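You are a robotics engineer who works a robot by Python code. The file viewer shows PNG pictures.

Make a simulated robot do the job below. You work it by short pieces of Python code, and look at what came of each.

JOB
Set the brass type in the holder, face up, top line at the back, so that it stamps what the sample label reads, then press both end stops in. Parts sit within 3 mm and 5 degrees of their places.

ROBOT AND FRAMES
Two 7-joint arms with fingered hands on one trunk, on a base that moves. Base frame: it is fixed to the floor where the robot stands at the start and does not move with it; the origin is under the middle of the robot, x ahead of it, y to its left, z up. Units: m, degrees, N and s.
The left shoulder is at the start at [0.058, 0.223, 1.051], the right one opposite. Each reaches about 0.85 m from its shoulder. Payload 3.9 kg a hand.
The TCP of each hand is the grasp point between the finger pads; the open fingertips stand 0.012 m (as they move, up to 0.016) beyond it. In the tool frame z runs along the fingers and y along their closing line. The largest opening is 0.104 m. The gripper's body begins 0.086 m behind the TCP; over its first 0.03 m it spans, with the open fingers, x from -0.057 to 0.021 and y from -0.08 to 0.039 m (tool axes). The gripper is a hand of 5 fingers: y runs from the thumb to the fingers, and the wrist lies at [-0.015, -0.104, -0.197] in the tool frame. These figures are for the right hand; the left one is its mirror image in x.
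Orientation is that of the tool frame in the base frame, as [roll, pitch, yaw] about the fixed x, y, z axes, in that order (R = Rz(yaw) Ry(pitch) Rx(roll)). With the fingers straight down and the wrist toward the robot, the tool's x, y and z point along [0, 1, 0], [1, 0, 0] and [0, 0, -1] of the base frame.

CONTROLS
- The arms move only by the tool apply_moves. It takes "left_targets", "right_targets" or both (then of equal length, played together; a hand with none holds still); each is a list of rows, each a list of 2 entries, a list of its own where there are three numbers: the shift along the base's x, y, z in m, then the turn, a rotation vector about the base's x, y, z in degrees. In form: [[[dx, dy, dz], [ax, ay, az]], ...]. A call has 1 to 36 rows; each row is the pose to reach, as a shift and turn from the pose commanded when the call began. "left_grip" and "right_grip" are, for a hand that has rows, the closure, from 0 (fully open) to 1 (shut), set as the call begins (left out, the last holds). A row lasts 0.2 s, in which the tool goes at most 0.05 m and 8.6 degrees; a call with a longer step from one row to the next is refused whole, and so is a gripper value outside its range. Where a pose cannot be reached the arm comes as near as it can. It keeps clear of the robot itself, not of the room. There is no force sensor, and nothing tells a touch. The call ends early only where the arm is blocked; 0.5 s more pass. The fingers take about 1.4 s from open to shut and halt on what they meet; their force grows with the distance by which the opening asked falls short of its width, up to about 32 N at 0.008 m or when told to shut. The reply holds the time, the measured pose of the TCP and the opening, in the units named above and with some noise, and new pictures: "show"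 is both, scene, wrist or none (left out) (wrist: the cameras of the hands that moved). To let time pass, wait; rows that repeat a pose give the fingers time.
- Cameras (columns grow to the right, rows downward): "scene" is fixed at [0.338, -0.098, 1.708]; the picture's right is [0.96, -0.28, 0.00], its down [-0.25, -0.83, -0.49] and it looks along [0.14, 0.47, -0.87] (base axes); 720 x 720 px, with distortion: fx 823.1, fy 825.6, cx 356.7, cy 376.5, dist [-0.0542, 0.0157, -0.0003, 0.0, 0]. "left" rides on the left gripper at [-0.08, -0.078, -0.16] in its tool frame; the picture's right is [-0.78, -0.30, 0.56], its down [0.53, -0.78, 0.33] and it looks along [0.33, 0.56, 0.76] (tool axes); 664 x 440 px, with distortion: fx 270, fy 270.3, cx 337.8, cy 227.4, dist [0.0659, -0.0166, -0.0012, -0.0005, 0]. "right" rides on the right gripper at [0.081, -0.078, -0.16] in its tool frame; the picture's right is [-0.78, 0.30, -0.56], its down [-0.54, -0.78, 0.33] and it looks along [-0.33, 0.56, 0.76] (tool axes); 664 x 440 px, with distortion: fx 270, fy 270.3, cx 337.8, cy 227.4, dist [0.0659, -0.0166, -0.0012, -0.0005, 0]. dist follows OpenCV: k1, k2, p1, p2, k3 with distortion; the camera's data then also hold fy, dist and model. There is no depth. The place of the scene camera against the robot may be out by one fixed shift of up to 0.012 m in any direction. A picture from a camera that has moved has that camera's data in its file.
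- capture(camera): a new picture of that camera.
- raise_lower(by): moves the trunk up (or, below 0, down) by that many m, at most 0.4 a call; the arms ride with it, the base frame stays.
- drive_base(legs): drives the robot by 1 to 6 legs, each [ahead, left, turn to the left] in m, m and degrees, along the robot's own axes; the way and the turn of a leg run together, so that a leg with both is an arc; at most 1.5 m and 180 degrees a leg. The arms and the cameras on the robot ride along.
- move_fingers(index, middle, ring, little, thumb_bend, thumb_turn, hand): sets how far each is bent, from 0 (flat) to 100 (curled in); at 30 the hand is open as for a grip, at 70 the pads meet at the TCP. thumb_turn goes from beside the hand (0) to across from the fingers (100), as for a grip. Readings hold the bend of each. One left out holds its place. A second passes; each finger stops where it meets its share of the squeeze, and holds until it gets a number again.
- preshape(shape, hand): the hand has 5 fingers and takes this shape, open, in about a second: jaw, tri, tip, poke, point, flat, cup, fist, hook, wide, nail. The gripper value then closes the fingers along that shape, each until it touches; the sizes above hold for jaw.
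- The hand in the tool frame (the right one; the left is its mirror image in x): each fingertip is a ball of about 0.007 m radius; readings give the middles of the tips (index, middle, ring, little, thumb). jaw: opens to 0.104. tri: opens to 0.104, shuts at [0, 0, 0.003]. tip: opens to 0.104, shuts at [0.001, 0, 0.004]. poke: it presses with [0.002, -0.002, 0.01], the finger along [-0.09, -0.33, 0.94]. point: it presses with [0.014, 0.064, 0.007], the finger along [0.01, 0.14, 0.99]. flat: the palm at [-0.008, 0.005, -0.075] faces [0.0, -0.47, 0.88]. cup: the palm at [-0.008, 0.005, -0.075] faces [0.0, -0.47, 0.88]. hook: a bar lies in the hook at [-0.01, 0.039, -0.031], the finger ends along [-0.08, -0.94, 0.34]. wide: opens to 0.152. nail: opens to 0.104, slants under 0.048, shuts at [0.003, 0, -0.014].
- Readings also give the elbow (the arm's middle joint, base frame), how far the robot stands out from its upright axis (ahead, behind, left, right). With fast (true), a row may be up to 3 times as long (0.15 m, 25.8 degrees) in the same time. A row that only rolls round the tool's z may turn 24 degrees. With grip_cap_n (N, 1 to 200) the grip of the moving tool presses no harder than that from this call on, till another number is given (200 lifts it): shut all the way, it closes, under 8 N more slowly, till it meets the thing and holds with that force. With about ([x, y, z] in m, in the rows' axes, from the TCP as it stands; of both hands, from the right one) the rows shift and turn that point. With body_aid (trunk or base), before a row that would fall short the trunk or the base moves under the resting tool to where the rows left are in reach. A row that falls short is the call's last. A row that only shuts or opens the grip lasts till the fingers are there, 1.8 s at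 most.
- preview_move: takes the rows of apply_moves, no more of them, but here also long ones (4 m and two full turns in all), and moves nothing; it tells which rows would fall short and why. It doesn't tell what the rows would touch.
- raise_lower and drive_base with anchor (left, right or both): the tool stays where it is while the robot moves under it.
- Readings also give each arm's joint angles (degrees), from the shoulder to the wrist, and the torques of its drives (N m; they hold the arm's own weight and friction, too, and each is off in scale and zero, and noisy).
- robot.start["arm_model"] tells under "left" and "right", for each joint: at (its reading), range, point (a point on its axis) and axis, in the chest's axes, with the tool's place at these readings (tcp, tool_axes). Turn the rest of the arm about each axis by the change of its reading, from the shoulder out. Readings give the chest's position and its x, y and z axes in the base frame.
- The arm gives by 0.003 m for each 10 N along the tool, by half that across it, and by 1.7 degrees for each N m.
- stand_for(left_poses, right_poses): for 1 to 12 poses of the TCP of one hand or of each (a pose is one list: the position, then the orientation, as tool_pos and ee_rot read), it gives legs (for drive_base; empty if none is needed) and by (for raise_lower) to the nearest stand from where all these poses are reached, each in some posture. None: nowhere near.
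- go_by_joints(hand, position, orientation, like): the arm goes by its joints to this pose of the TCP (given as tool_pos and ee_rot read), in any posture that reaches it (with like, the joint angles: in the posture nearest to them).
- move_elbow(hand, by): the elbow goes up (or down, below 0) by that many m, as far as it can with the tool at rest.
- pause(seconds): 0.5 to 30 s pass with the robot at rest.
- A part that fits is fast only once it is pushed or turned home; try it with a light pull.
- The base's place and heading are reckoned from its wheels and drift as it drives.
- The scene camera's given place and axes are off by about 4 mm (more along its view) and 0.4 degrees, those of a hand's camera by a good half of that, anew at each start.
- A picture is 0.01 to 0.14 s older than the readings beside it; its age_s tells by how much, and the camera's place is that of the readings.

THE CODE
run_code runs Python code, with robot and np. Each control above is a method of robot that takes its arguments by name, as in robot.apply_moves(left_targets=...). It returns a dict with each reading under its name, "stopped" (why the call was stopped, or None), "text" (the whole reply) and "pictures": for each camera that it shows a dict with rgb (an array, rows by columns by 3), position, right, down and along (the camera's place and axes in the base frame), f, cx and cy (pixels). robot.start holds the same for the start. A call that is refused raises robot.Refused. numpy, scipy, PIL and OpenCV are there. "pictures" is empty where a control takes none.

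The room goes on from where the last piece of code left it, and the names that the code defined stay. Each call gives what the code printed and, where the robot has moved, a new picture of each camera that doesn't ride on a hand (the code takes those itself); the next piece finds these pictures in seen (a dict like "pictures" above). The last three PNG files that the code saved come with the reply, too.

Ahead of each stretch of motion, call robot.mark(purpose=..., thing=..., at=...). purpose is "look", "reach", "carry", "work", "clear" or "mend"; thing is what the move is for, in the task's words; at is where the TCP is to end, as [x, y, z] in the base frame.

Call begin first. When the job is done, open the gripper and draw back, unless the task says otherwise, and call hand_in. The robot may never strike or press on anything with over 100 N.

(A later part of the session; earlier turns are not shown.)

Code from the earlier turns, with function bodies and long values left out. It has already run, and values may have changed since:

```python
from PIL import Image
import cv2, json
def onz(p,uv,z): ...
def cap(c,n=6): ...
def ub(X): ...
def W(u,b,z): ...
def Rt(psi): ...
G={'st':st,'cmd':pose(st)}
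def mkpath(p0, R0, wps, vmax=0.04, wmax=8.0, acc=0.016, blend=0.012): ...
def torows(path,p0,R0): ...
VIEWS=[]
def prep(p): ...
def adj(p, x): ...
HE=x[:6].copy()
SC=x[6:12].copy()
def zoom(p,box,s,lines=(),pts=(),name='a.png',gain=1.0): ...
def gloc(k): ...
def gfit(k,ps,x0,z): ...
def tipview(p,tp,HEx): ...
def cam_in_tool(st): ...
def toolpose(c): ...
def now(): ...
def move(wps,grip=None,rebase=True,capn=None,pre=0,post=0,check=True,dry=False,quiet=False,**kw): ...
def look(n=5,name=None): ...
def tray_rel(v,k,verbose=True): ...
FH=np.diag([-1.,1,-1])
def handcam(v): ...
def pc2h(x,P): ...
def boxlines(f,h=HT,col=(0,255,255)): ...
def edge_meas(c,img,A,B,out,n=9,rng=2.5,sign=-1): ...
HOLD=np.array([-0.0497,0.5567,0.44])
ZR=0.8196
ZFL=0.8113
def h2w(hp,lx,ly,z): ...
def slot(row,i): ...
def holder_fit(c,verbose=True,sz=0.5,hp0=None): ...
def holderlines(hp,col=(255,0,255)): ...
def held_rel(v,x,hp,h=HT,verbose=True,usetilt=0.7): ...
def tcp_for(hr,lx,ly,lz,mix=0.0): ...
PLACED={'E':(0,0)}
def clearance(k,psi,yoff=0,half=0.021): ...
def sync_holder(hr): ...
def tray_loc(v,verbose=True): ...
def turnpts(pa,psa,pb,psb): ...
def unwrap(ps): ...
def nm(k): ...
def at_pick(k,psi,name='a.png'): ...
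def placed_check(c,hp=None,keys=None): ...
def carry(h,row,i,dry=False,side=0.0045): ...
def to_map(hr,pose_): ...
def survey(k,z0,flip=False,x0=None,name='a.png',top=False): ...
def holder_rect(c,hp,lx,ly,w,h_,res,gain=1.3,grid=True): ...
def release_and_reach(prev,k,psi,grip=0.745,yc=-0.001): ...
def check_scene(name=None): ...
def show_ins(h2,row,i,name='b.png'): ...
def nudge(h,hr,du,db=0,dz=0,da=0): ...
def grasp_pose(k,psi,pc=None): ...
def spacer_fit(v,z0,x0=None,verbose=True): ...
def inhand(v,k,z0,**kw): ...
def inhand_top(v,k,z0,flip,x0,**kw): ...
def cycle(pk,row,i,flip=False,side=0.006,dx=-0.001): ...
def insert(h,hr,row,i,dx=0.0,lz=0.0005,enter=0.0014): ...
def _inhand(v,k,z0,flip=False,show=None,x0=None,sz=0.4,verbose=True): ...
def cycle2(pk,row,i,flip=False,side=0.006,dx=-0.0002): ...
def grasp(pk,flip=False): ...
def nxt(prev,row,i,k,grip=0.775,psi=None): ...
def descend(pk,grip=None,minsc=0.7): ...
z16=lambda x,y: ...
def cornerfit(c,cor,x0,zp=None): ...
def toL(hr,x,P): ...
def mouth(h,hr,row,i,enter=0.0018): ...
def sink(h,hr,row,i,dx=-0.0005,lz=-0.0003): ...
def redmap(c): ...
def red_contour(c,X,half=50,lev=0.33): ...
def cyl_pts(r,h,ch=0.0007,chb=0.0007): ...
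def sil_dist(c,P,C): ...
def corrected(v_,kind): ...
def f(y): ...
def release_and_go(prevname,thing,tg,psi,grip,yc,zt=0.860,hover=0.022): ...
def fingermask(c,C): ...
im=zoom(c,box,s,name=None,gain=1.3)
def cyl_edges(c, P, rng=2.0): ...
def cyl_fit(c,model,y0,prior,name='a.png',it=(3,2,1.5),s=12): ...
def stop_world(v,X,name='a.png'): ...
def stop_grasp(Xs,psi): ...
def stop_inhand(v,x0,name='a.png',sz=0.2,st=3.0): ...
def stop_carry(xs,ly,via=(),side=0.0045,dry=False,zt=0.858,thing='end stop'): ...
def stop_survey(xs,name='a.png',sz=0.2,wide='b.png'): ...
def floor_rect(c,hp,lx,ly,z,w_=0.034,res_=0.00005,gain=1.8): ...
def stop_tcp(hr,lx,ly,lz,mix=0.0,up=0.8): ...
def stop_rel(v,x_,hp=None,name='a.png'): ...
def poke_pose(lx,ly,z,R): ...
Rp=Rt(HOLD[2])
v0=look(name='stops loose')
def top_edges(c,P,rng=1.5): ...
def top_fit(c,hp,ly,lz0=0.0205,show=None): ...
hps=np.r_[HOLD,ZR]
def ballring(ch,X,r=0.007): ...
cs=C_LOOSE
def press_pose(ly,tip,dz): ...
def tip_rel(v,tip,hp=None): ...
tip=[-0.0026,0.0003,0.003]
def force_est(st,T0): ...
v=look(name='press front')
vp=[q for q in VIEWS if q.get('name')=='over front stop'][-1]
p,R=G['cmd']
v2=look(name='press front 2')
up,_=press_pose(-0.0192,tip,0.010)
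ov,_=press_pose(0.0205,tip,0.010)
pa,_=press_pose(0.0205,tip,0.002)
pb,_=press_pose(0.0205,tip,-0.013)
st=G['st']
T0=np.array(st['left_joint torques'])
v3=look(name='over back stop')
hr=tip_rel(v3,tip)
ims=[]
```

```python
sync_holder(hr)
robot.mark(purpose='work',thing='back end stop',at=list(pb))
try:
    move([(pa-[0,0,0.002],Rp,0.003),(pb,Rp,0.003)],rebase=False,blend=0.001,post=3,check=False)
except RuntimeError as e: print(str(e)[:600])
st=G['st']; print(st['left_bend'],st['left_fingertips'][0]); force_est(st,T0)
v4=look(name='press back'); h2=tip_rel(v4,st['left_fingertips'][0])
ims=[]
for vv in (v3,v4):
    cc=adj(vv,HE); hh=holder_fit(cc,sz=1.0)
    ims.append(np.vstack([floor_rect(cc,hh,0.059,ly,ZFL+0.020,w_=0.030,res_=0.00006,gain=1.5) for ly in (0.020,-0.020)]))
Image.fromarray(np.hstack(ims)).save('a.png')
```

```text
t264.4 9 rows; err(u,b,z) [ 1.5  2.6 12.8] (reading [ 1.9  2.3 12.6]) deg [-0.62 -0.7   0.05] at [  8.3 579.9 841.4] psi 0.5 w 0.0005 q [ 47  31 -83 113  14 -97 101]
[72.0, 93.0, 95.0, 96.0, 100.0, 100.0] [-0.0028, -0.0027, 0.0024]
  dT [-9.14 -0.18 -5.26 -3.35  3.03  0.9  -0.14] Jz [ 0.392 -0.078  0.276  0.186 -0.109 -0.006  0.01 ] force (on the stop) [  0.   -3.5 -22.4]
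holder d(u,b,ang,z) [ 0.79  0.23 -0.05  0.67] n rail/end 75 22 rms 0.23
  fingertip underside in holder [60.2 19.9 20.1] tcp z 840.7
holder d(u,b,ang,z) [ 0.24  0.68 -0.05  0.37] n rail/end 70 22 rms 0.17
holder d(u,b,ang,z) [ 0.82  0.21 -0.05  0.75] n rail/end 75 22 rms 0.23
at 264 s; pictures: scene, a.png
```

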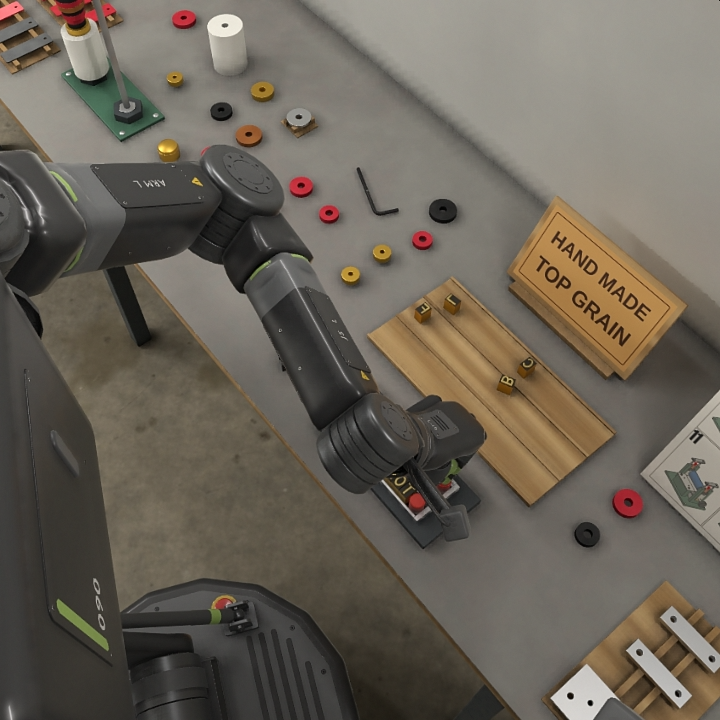

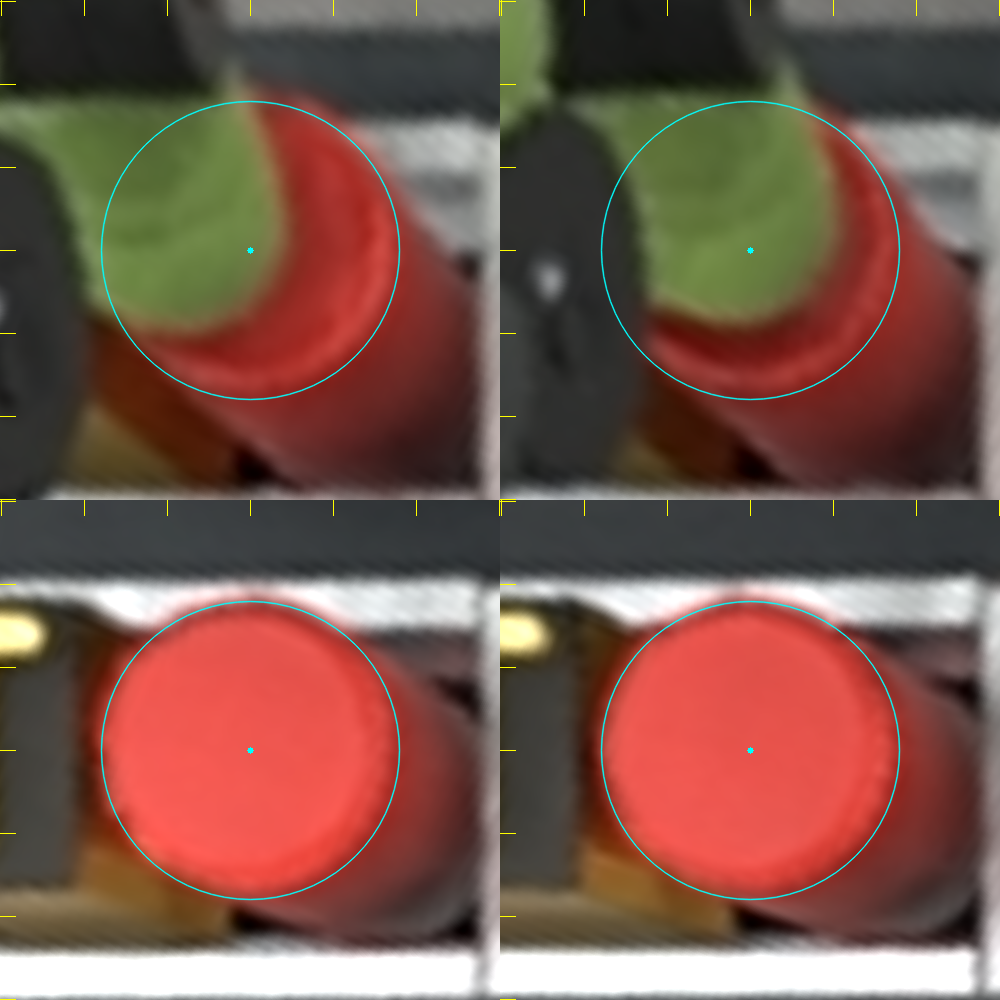

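```python
Rg=Rp; tg=h2w(HOLD,0.0590,0.0202,0.8302)+Rg[:,1]*0.0008+Rg[:,0]*0.0004
robot.mark(purpose='reach',thing='back end stop (light pull test)',at=list(tg))
p,R=G['cmd']
move([(np.r_[p[:2],0.848],R,0.012),(tg+[0,0,0.030],Rg,0.015)],rebase=False,blend=0.004,check=False)
st=robot.preshape(shape='tip',hand='left'); G['st']=st; print(st['left_bend'],st['left_fingertips'],st['left_width'])
v5=look(name='pressed'); c=adj(v5,HE); hp=holder_fit(c)
for ly in (0.020,-0.020): top_fit(c,hp,ly,0.020)
zoom(c,(230,170,450,420),4,name='b.png',gain=1.4);
```

```text
t265.8 4 rows; err(u,b,z) [-0.1 -0.7  1.2] (reading [ 0.3 -0.4  1.6]) deg [-0.37 -0.07 -0.07] at [  8.6 577.4 861.4] psi 0.4 w 0.0005 q [  49   31  -82  116   16 -100  100]
[32.0, 93.0, 95.0, 96.0, 32.0, 100.0] [[0.0005, 0.0562, 0.0031], [0.0086, -0.0027, -0.047], [0.0251, -0.0069, -0.0551], [0.036, -0.0083, -0.0627], [0.0001, -0.0574, 0.0021]] 0.0969
holder d(u,b,ang,z) [-0.25 -0.85 -0.06  0.55] n rail/end 73 22 rms 0.28
  top at lz 20.0 [58.91 20.45  8.96] n 48 per mm of height [ 0.41 -0.41]
  top at lz 20.0 [ 58.84 -19.84   8.98] n 48 per mm of height [ 0.41 -0.2 ]
at 267 s; pictures: scene, b.png
```

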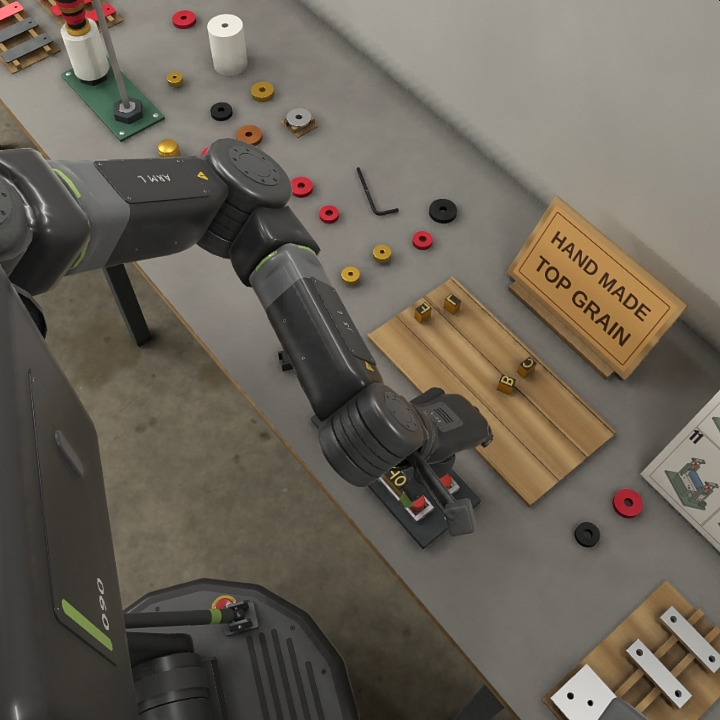

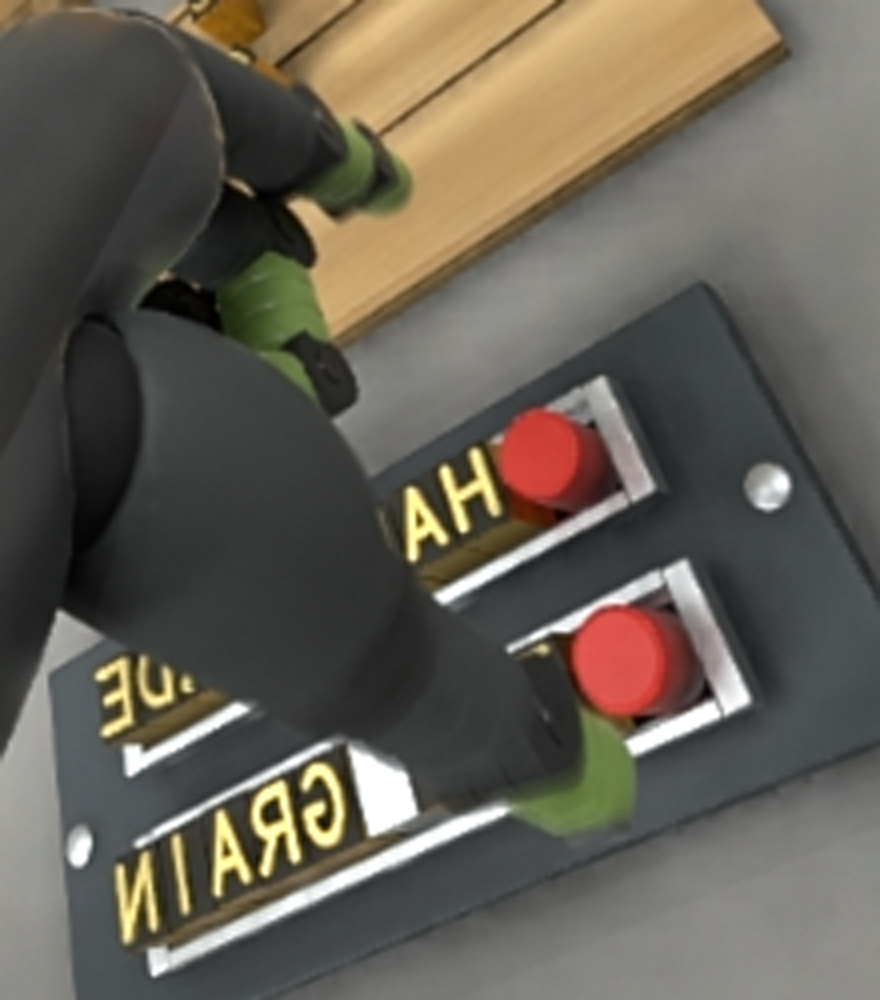

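```python
p,R=toolpose(v5); sync_holder(dict(hp=hp,p=p,R=R)); p,R=G['cmd']
move([(tg+[0,0,0.024],Rg,0.001),(tg+[0,0,0.012],Rg,0.007),(tg,Rg,0.007)],rebase=False,blend=0.001,grip=0.765,check=False)
v6=look(name='pull open'); c=adj(v6,HE); hp=holder_fit(c); p,R=toolpose(v6)
X=h2w(hp,0.0589,0.0203,ZFL+hp[3]-ZR+0.020); e=FH@R.T@(X-p)*1e3; print('stop top in hand',e.round(2))
zoom(c,(270,180,450,380),5,name='b.png',gain=1.4);
```

```text
t269.5 11 rows; err(u,b,z) [ 0.1 -0.3  1.3] (reading [ 1.1 -0.2  0.3]) deg [ 0.14 -0.12 -0.06] at [  8.9 577.9 831.5] psi 0.4 w 0.0248 q [ 46  30 -83 112  13 -97 101]
holder d(u,b,ang,z) [ 0.07  0.39 -0.14  0.7 ] n rail/end 67 21 rms 0.28
stop top in hand [ 0.29 -0.19  0.52]
at 270 s; pictures: scene, b.png
```

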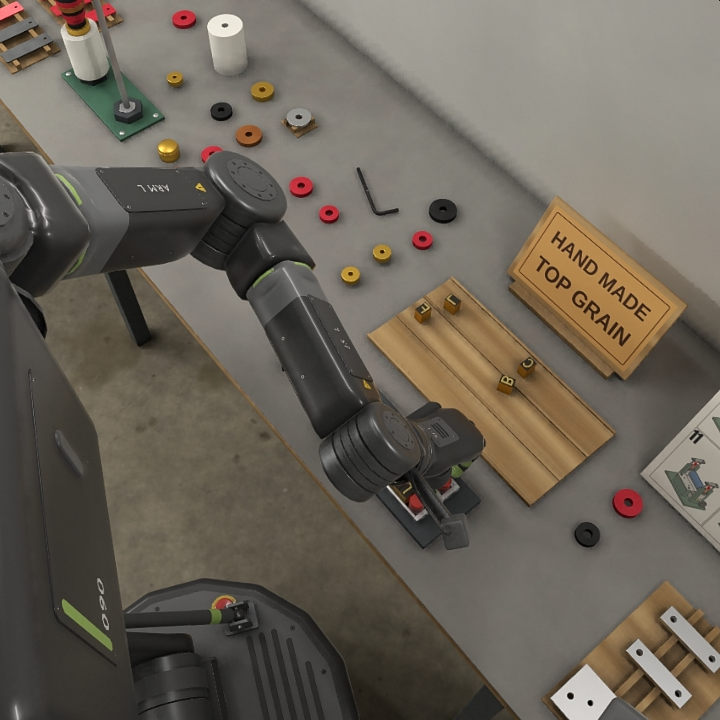

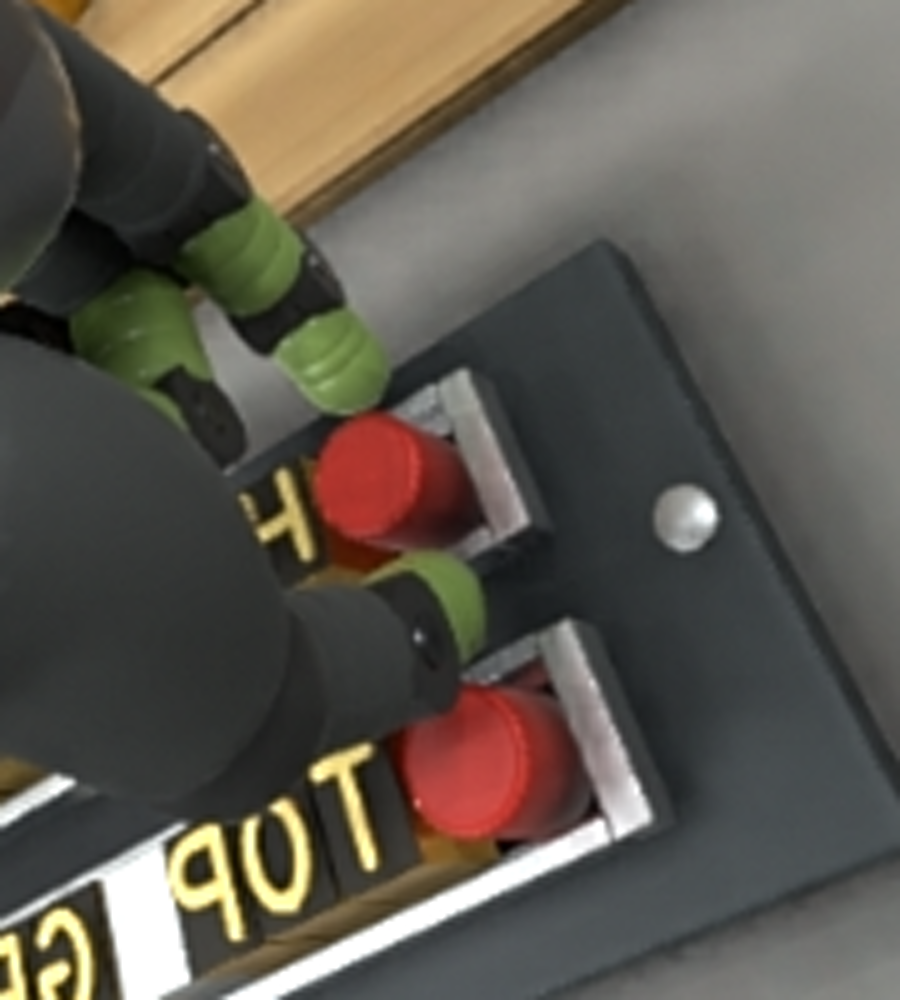

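```python
sync_holder(dict(hp=hp,p=p,R=R)); p,R=G['cmd']
robot.mark(purpose='work',thing='back end stop (light pull test)',at=list(p+[0,0,0.0035]))
move([],grip=1.0,capn=2.5,pre=1,rebase=False,check=False); print(G['st']['left_fingertips'][0],G['st']['left_fingertips'][4])
v7=look(name='pull closed'); T0=np.array(G['st']['left_joint torques'])
move([(p+[0,0,0.0035],R,0.0015)],rebase=False,check=False); print(G['st']['left_fingertips'][0],G['st']['left_fingertips'][4]); force_est(G['st'],T0)
v8=look(name='pull up'); ims=[]; im2=[]
for vv in (v6,v7,v8):
    cc=adj(vv,HE); hh=holder_fit(cc); print('  tcp z',round((toolpose(vv)[0][2]-hh[3]+ZR)*1e3,1)); top_fit(cc,hh,0.020,0.020)
    ims.append(floor_rect(cc,hh,0.059,0.020,ZFL+0.020,w_=0.030,res_=0.00006,gain=1.5)); im2.append(zoom(cc,(310,235,390,315),6.25,name=None,gain=1.5))
Image.fromarray(np.vstack([np.hstack(ims),np.hstack(im2)])).save('a.png')
```

```text
t270.7 1 rows; err(u,b,z) [ 0.1 -0.   1.1] (reading [1.1 0.  0.1]) deg [-0.02 -0.01 -0.16] at [  8.8 577.6 831.9] psi 0.4 w 0.0125 q [ 46  30 -83 112  13 -97 101]
[-0.0015, 0.0137, 0.0036] [0.0004, -0.0147, 0.0031]
t271.7 3 rows; err(u,b,z) [ 0.3 -1.4 -0.9] (reading [ 1.2 -0.5 -0.5]) deg [ 0.15  0.13 -0.15] at [  9.  576.2 833.4] psi 0.4 w 0.0113 q [ 46  30 -83 113  13 -98 101]
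[-0.0012, 0.0149, 0.0041] [0.0004, -0.0147, 0.0031]
  dT [ 2.5  -0.3   0.91  1.03 -0.38 -0.18  0.03] Jz [ 0.387 -0.079  0.27   0.186 -0.108 -0.009  0.009] force (on the stop) [-0.5  0.5  5.9]
holder d(u,b,ang,z) [ 0.07  0.39 -0.14  0.7 ] n rail/end 67 21 rms 0.28
  tcp z 830.8
  top at lz 20.0 [58.72 20.9   8.94] n 48 per mm of height [ 0.5 -0.5]
holder d(u,b,ang,z) [ 0.06  0.43 -0.06  0.89] n rail/end 69 17 rms 0.12
  tcp z 831.0
  top at lz 20.0 [58.78 20.66  8.9 ] n 43 per mm of height [ 0.5 -0.5]
holder d(u,b,ang,z) [ 0.62 -0.54 -0.07  1.  ] n rail/end 70 19 rms 0.19
  tcp z 832.4
  top at lz 20.0 [58.75 20.53  8.87] n 42 per mm of height [ 0.5 -0.5]
at 272 s; pictures: scene, a.png
```

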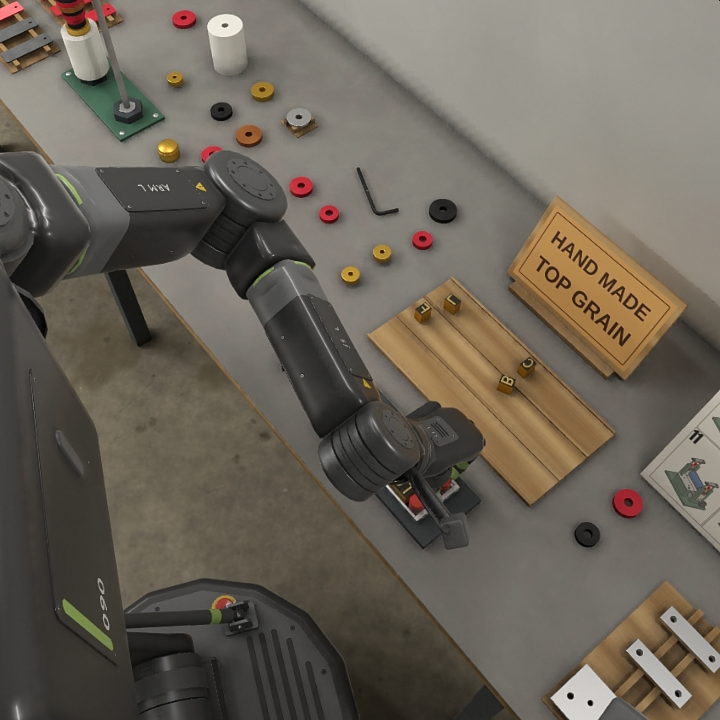

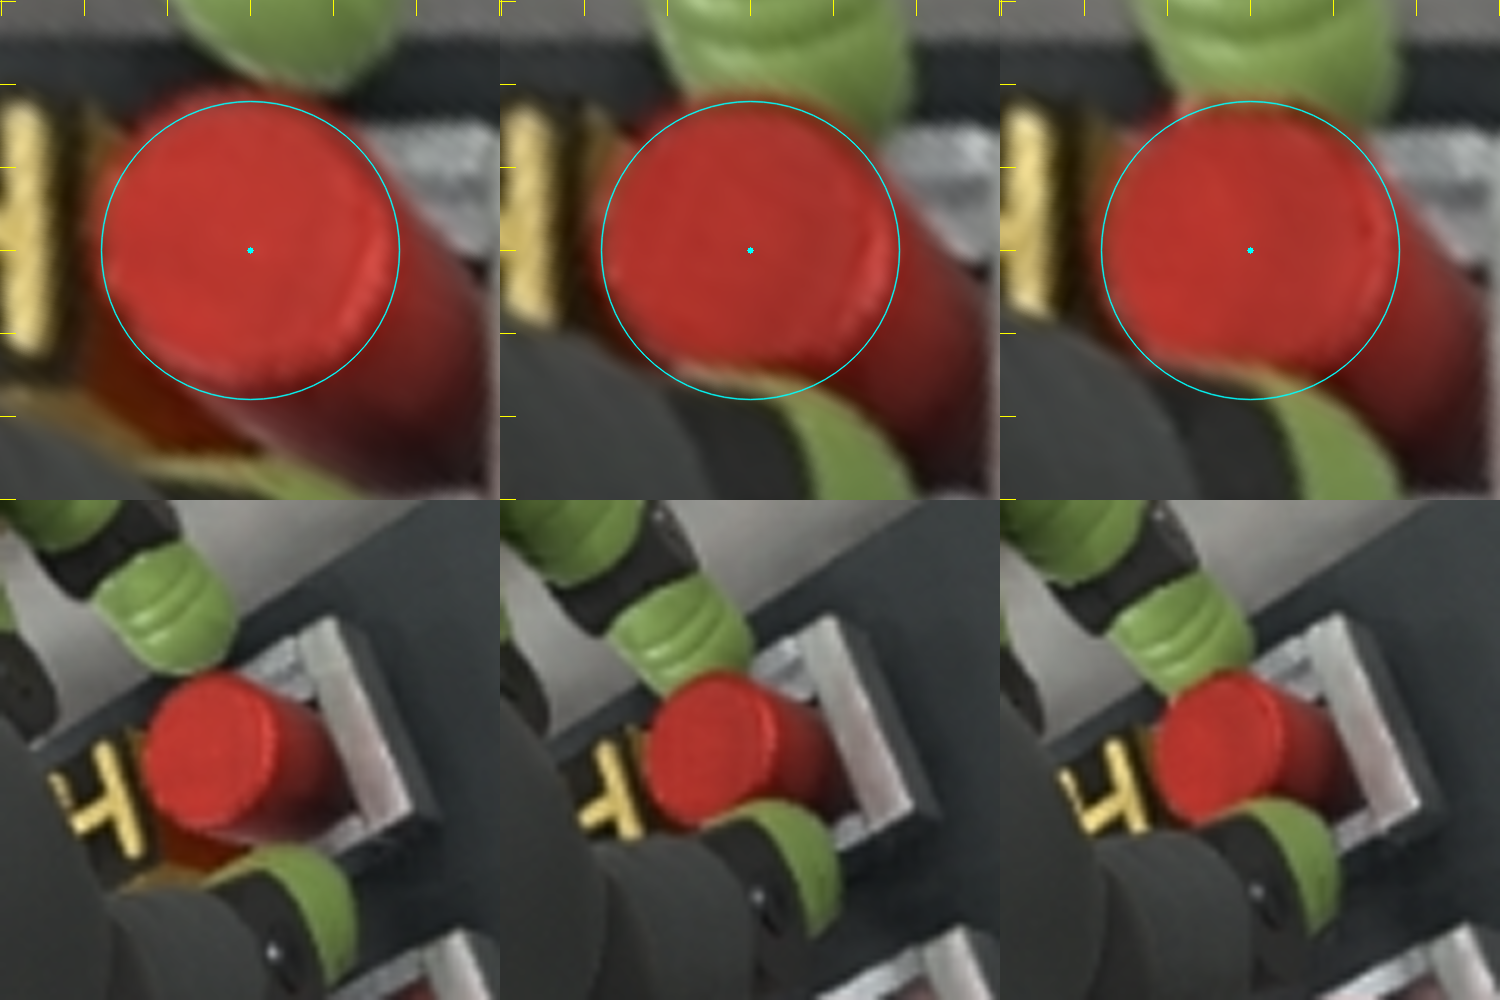

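```python
p,R=G['cmd']; end=W(-0.24,0.47,0.97); Re=Rt(10)
robot.mark(purpose='clear',thing='holder',at=list(end))
move([(p+[0,0,0.0],R),(end,Re)],rebase=False,dry=True)
move([],grip=0.765,capn=200,pre=1,rebase=False,check=False)
up=np.r_[p[:2],0.875]
move([(p+[0,0,0.004],R,0.006),(up,R,0.02)],rebase=False,blend=0.004,check=False)
v9=look(name='final near'); c=adj(v9,HE); hp=holder_fit(c)
for ly in (0.020,-0.020): top_fit(c,hp,ly,0.020)
move([(up+[0,0,0.03],R),(end,Re)],rebase=False,grip=0.0,blend=0.02)
v10=look(name='final'); Image.fromarray(cv2.resize(v10['rgb'],None,fx=2,fy=2,interpolation=cv2.INTER_CUBIC)).save('l.png')
cs=adj(prep(cap('scene',12)),SC); hps=np.r_[HOLD,ZR]
for k,o_ in placed_check(cs).items(): print(k,PLACED[k],o_.round(2))
for ly in (0.020,-0.020): top_fit(cs,hps,ly,0.020)
im=holder_rect(cs,hps,0,0,0.17,0.09,0.00015,grid=False); Image.fromarray(np.vstack([im,im[:,::-1]])).save('a.png')
check_scene();
```

```text
10 left hand would fall short: row 6, 7, 8, 9, 10 (row 6: joint 4 at its end (1 is at the shoulder); short by 0.024 m and 1.0 degrees; the last pose is in reach with the trunk moved by -0.3 m; with body_aid the robot looks for a place from which the rows are in reach)
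left fingertips at the last pose, as now bent (base frame): [[0.356, 0.409, 0.966], [0.335, 0.407, 1.022], [0.324, 0.419, 1.029], [0.317, 0.428, 1.035], [0.33, 0.393, 0.967]]
t273.2 1 rows; err(u,b,z) [-0.2 -2.   0.5] (reading [0.6 0.6 0.1]) deg [ 0.01  0.13 -0.1 ] at [  8.5 575.6 834.8] psi 0.4 w 0.0222 q [ 47  30 -83 113  13 -98 101]
t274.4 4 rows; err(u,b,z) [-0.4  1.   0.1] (reading [0.7 0.9 2.1]) deg [ 0.    0.13 -0.15] at [  8.3 578.6 875.1] psi 0.4 w 0.0216 q [  50   31  -80  117   17 -103  100]
holder d(u,b,ang,z) [-0.12 -0.56 -0.08 -0.03] n rail/end 89 23 rms 0.3
  top at lz 20.0 [59.05 20.3   8.86] n 48 per mm of height [ 0.39 -0.38]
  top at lz 20.0 [ 58.81 -19.81   8.98] n 48 per mm of height [ 0.39 -0.18]
Traceback (most recent call last):
  File "code124", line 9, in <module>
    move([(up+[0,0,0.03],R),(end,Re)],rebase=False,grip=0.0,blend=0.02)
    ~~~~^^^^^^^^^^^^^^^^^^^^^^^^^^^^^^^^^^^^^^^^^^^^^^^^^^^^^^^^^^^^^^^
  File "code23", line 17, in move
    if not pv.startswith('every row is in reach'): raise RuntimeError(pv)
                                                   ^^^^^^^^^^^^^^^^^^^^^^
RuntimeError: left hand would fall short: row 6, 7, 8, 9, 10 (row 6: joint 4, 6 at its end (1 is at the shoulder); short by 0.033 m and 1.0 degrees; the last pose is in reach with the trunk moved by -0.3 m; with body_aid the robot looks for a place from which the rows are in reach)
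left fingertips at the last pose, as now bent (base frame): [[0.358, 0.412, 0.966], [0.335, 0.406, 1.017], [0.323, 0.419, 1.026], [0.316, 0.428, 1.032], [0.325, 0.39, 0.967]]
at 274 s; pictures: scene
```

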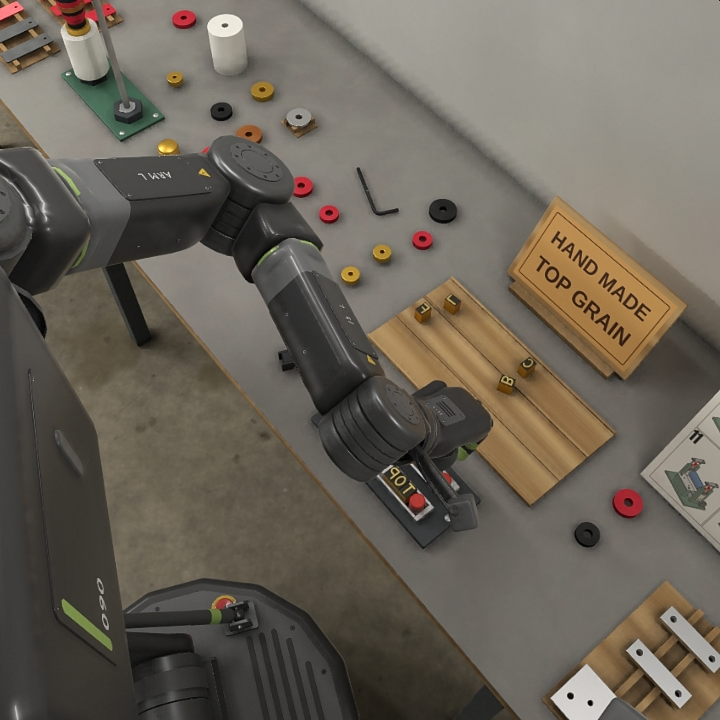

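```python
p,R=G['cmd']; end=W(-0.24,0.585,0.955); Re=Rt(5)
robot.mark(purpose='clear',thing='holder',at=list(end))
move([(p+[0,0,0.03],R),(end,Re)],rebase=False,grip=0.0,blend=0.02)
v10=look(name='final'); Image.fromarray(cv2.resize(v10['rgb'],None,fx=2,fy=2,interpolation=cv2.INTER_CUBIC)).save('l.png')
cs=adj(prep(cap('scene',12)),SC); hps=np.r_[HOLD,ZR]
for k,o_ in placed_check(cs).items(): print(k,PLACED[k],o_.round(2))
for ly in (0.020,-0.020): top_fit(cs,hps,ly,0.020)
im=holder_rect(cs,hps,0,0,0.17,0.09,0.00015,grid=False); Image.fromarray(np.vstack([im,im[:,::-1]])).save('a.png')
check_scene();
```

```text
Traceback (most recent call last):
  File "code125", line 3, in <module>
    move([(p+[0,0,0.03],R),(end,Re)],rebase=False,grip=0.0,blend=0.02)
    ~~~~^^^^^^^^^^^^^^^^^^^^^^^^^^^^^^^^^^^^^^^^^^^^^^^^^^^^^^^^^^^^^^
  File "code23", line 17, in move
    if not pv.startswith('every row is in reach'): raise RuntimeError(pv)
                                                   ^^^^^^^^^^^^^^^^^^^^^^
RuntimeError: left hand would fall short: row 9, 10 (row 9: joint 4 at its end (1 is at the shoulder); short by 0.012 m and 0.0 degrees; the last pose is in reach with the trunk moved by -0.3 m; with body_aid the robot looks for a place from which the rows are in reach)
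left fingertips at the last pose, as now bent (base frame): [[0.465, 0.454, 0.951], [0.441, 0.451, 1.002], [0.431, 0.465, 1.011], [0.424, 0.475, 1.017], [0.43, 0.436, 0.952]]
at 274 s; pictures: scene
```

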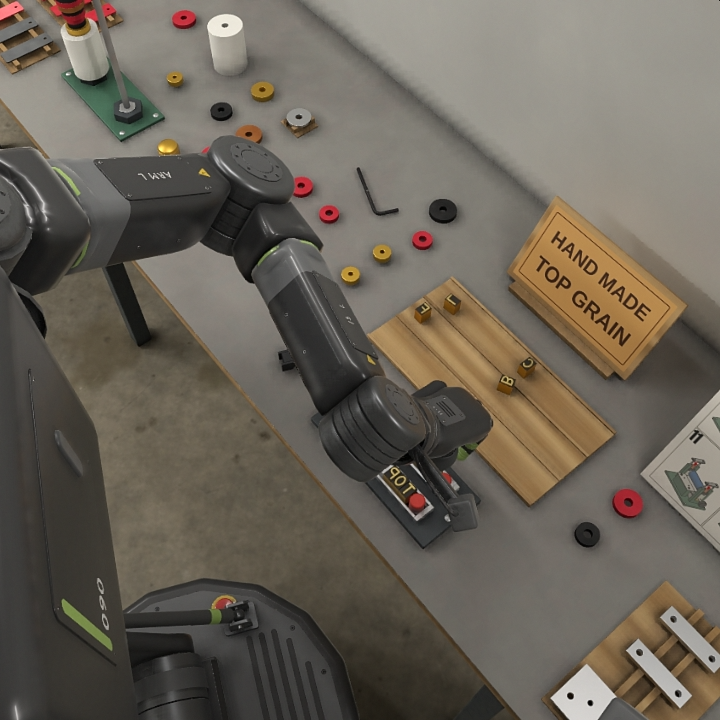

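```python
p,R=G['cmd']; print('label foot',ub(onz(cs,np.array([512.,287]),0.803)),ub(onz(cs,np.array([612.,378]),0.803)))
for u_,b_,z_ in ((-0.21,0.62,0.935),(-0.20,0.63,0.925),(-0.19,0.64,0.915)):
    end=W(u_,b_,z_); wps=[(p+[0,0,0.025],R),(end,R)]
    pv=robot.preview_move(left_targets=torows(mkpath(p,R,wps,blend=0.02),p,R))['text']; print(u_,b_,z_,pv[:60])
    if pv.startswith('every row'): break
robot.mark(purpose='clear',thing='holder',at=list(end))
move(wps,rebase=False,grip=0.0,blend=0.02)
v10=look(name='final'); Image.fromarray(cv2.resize(v10['rgb'],None,fx=2,fy=2,interpolation=cv2.INTER_CUBIC)).save('l.png')
cs=adj(prep(cap('scene',12)),SC); hps=np.r_[HOLD,ZR]
for k,o_ in placed_check(cs).items(): print(k,PLACED[k],o_.round(2))
for ly in (0.020,-0.020): top_fit(cs,hps,ly,0.020)
im=holder_rect(cs,hps,0,0,0.17,0.09,0.00015,grid=False); Image.fromarray(np.vstack([im,im[:,::-1]])).save('a.png')
check_scene();
```

```text
label foot [-0.1488  0.8462] [0.0329 0.8484]
-0.21 0.62 0.935 every row is in reach
left fingertips at the last pose, as n
t277.2 9 rows; err(u,b,z) [-1.6 -0.7 -0.3] (reading [-1.7 -0.7 -0.3]) deg [-0.01  0.22 -0.15] at [-211.6  619.3  934.7] psi 0.4 w 0.0928 q [ 47  78 -71 136  29 -77  90]
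E (0, 0) [-0.3   0.63 -1.34  0.87]
D2 (0, 1) [-0.3   0.5  -1.53  0.91]
A3 (0, 2) [-0.39  0.07 -1.5   0.97]
M (0, 3) [-0.23  0.49 -0.61  0.96]
S1 (0, 4) [-0.3   0.4   0.17  0.95]
D1 (0, 5) [-0.25  0.62 -0.27  0.88]
N2 (0, 6) [-0.27  0.13 -1.43  0.93]
A2 (0, 7) [-0.28  0.42 -0.14  0.97]
H (0, 8) [-0.19  0.61 -0.25  0.91]
N1 (1, 0) [-0.65  0.06 -1.32  0.88]
I (1, 1) [-0.45  0.03  1.22  0.97]
A1 (1, 2) [-0.57  0.48  0.29  0.97]
R (1, 3) [-0.84 -0.03 -0.31  0.93]
G (1, 4) [-0.82  0.05  0.18  0.91]
S2 (1, 5) [-0.75  0.78  0.32  0.94]
P (1, 6) [-0.86  0.19  0.31  0.9 ]
O (1, 7) [-0.84  0.58 -0.68  0.96]
T (1, 8) [-0.46  0.41 -0.15  0.98]
  top at lz 20.0 [59.05 20.48  8.88] n 48 per mm of height [ 0.24 -0.36]
  top at lz 20.0 [ 58.93 -19.67   8.91] n 48 per mm of height [ 0.24 -0.31]
scene: hidden or changed []
at 281 s; pictures: scene, l.png, a.png
```

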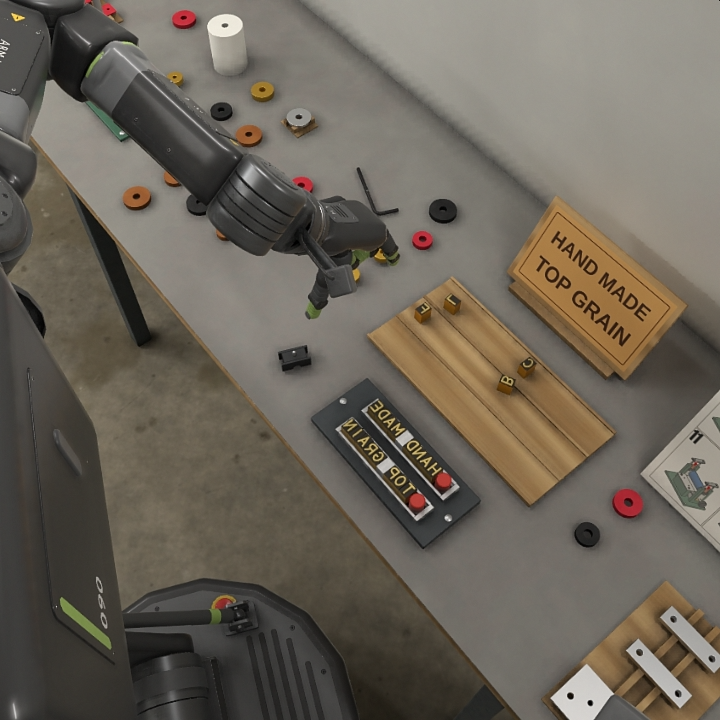

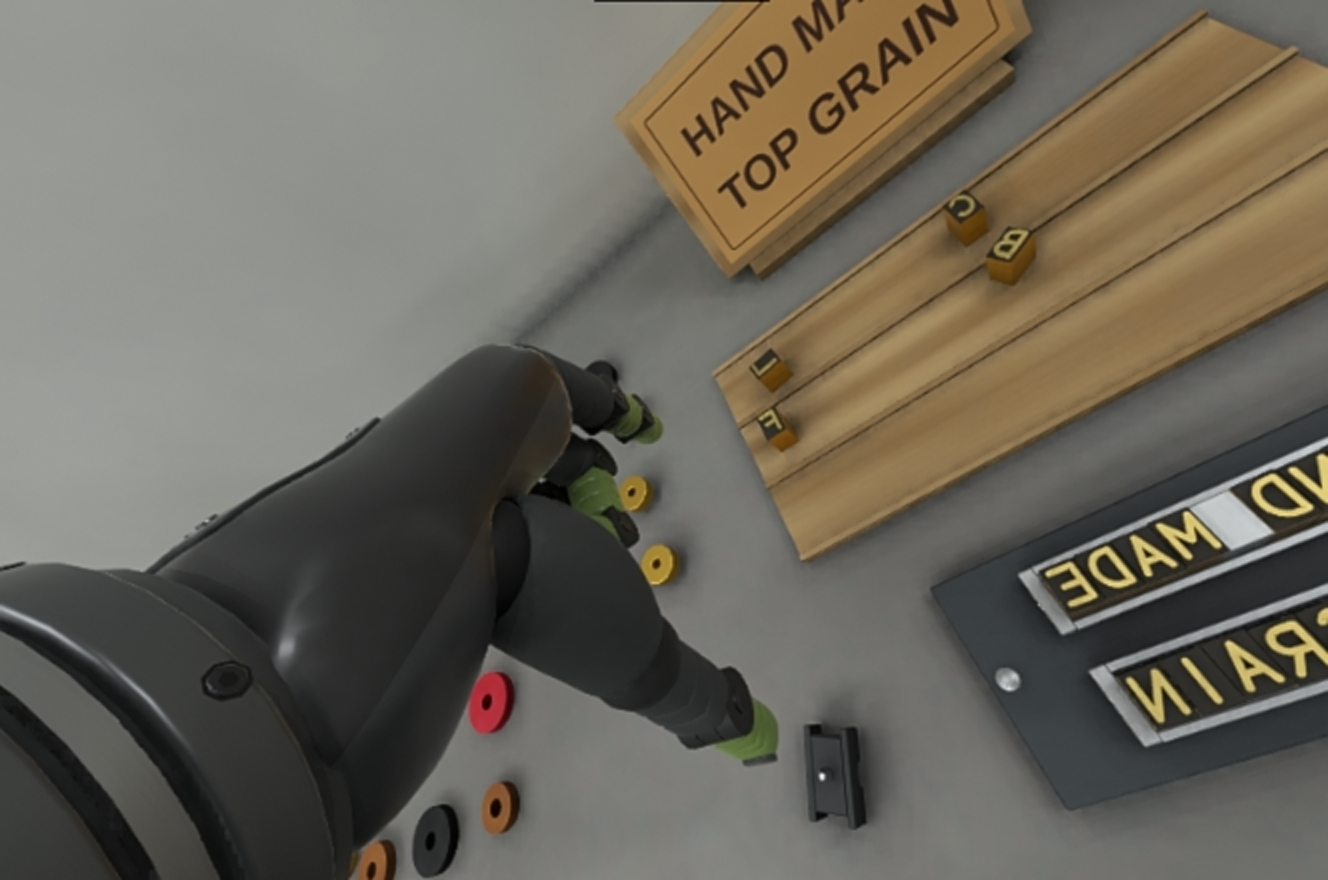

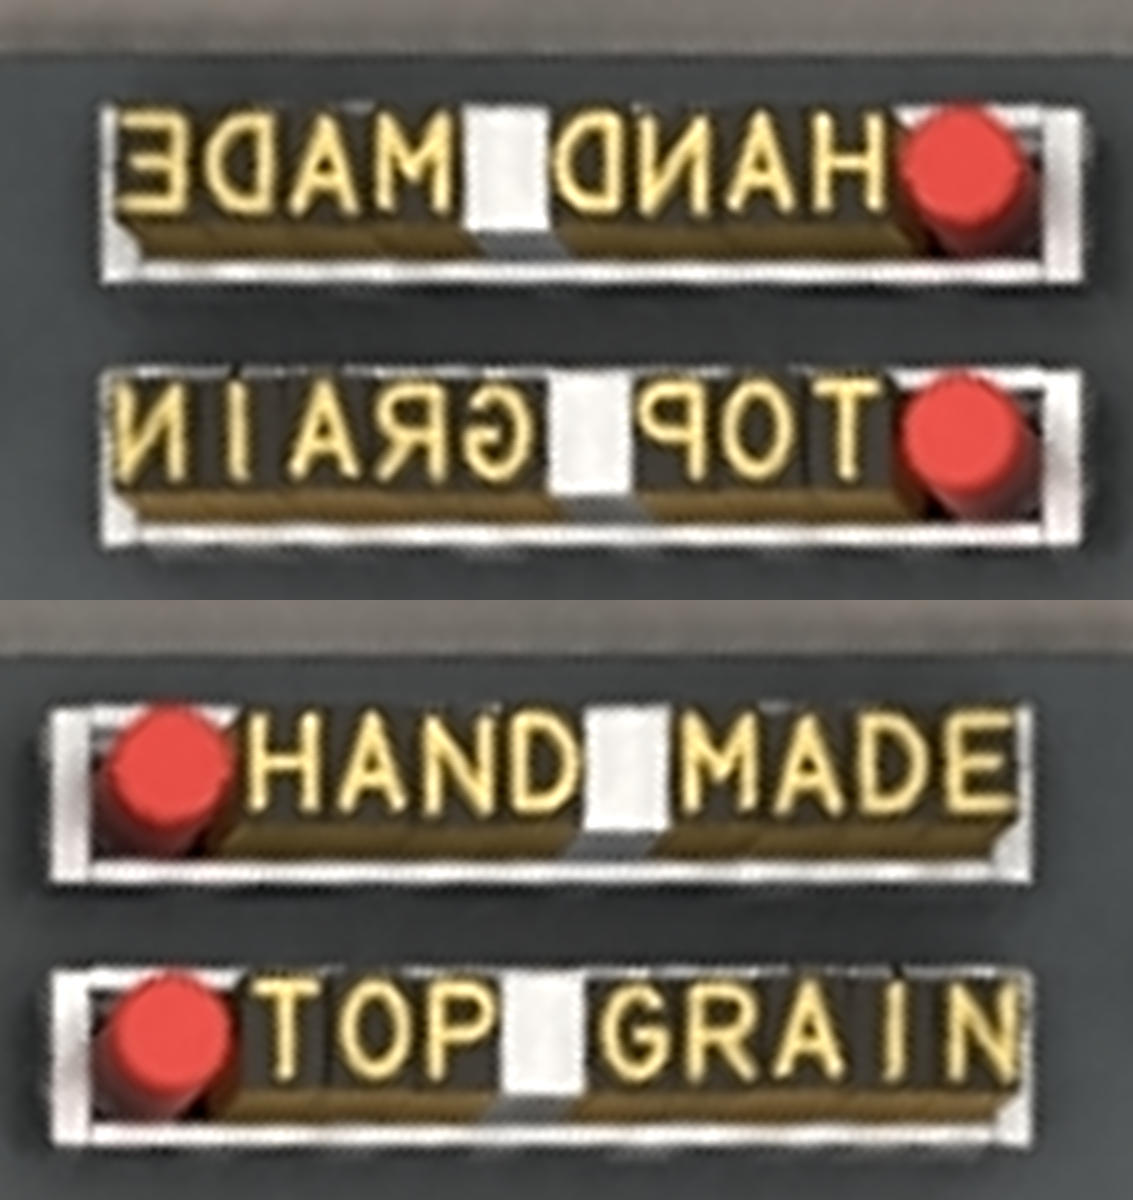

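```python
a0=robot.start['pictures']['scene']['rgb']; e_=G['st']['left_elbow']; print('elbow',ub(e_).round(3),e_[2])
Image.fromarray(np.hstack([a0,cs['rgb']])).save('a.png')
```

```text
elbow [-0.515  0.452] 1.1922
at 281 s; pictures: a.png
```

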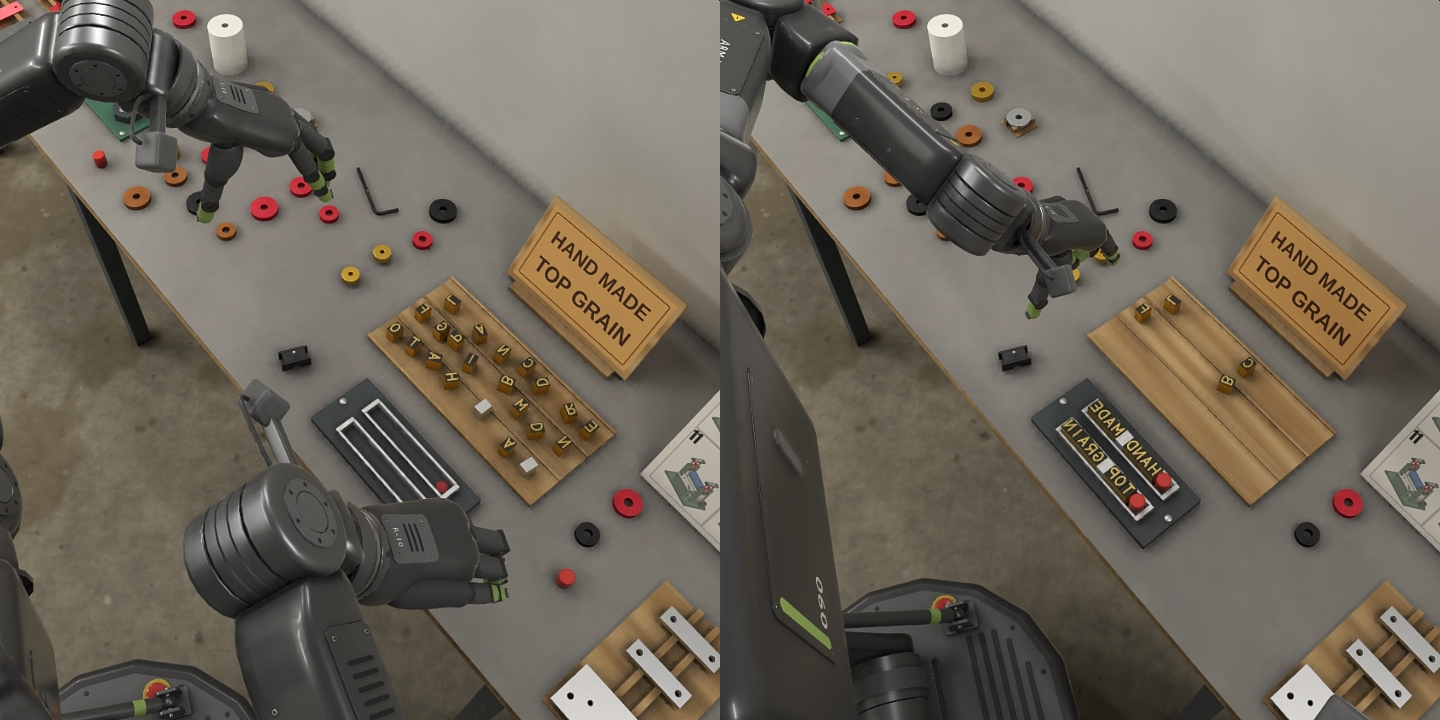

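Request:
hand_in()

```text
Handed in.
```

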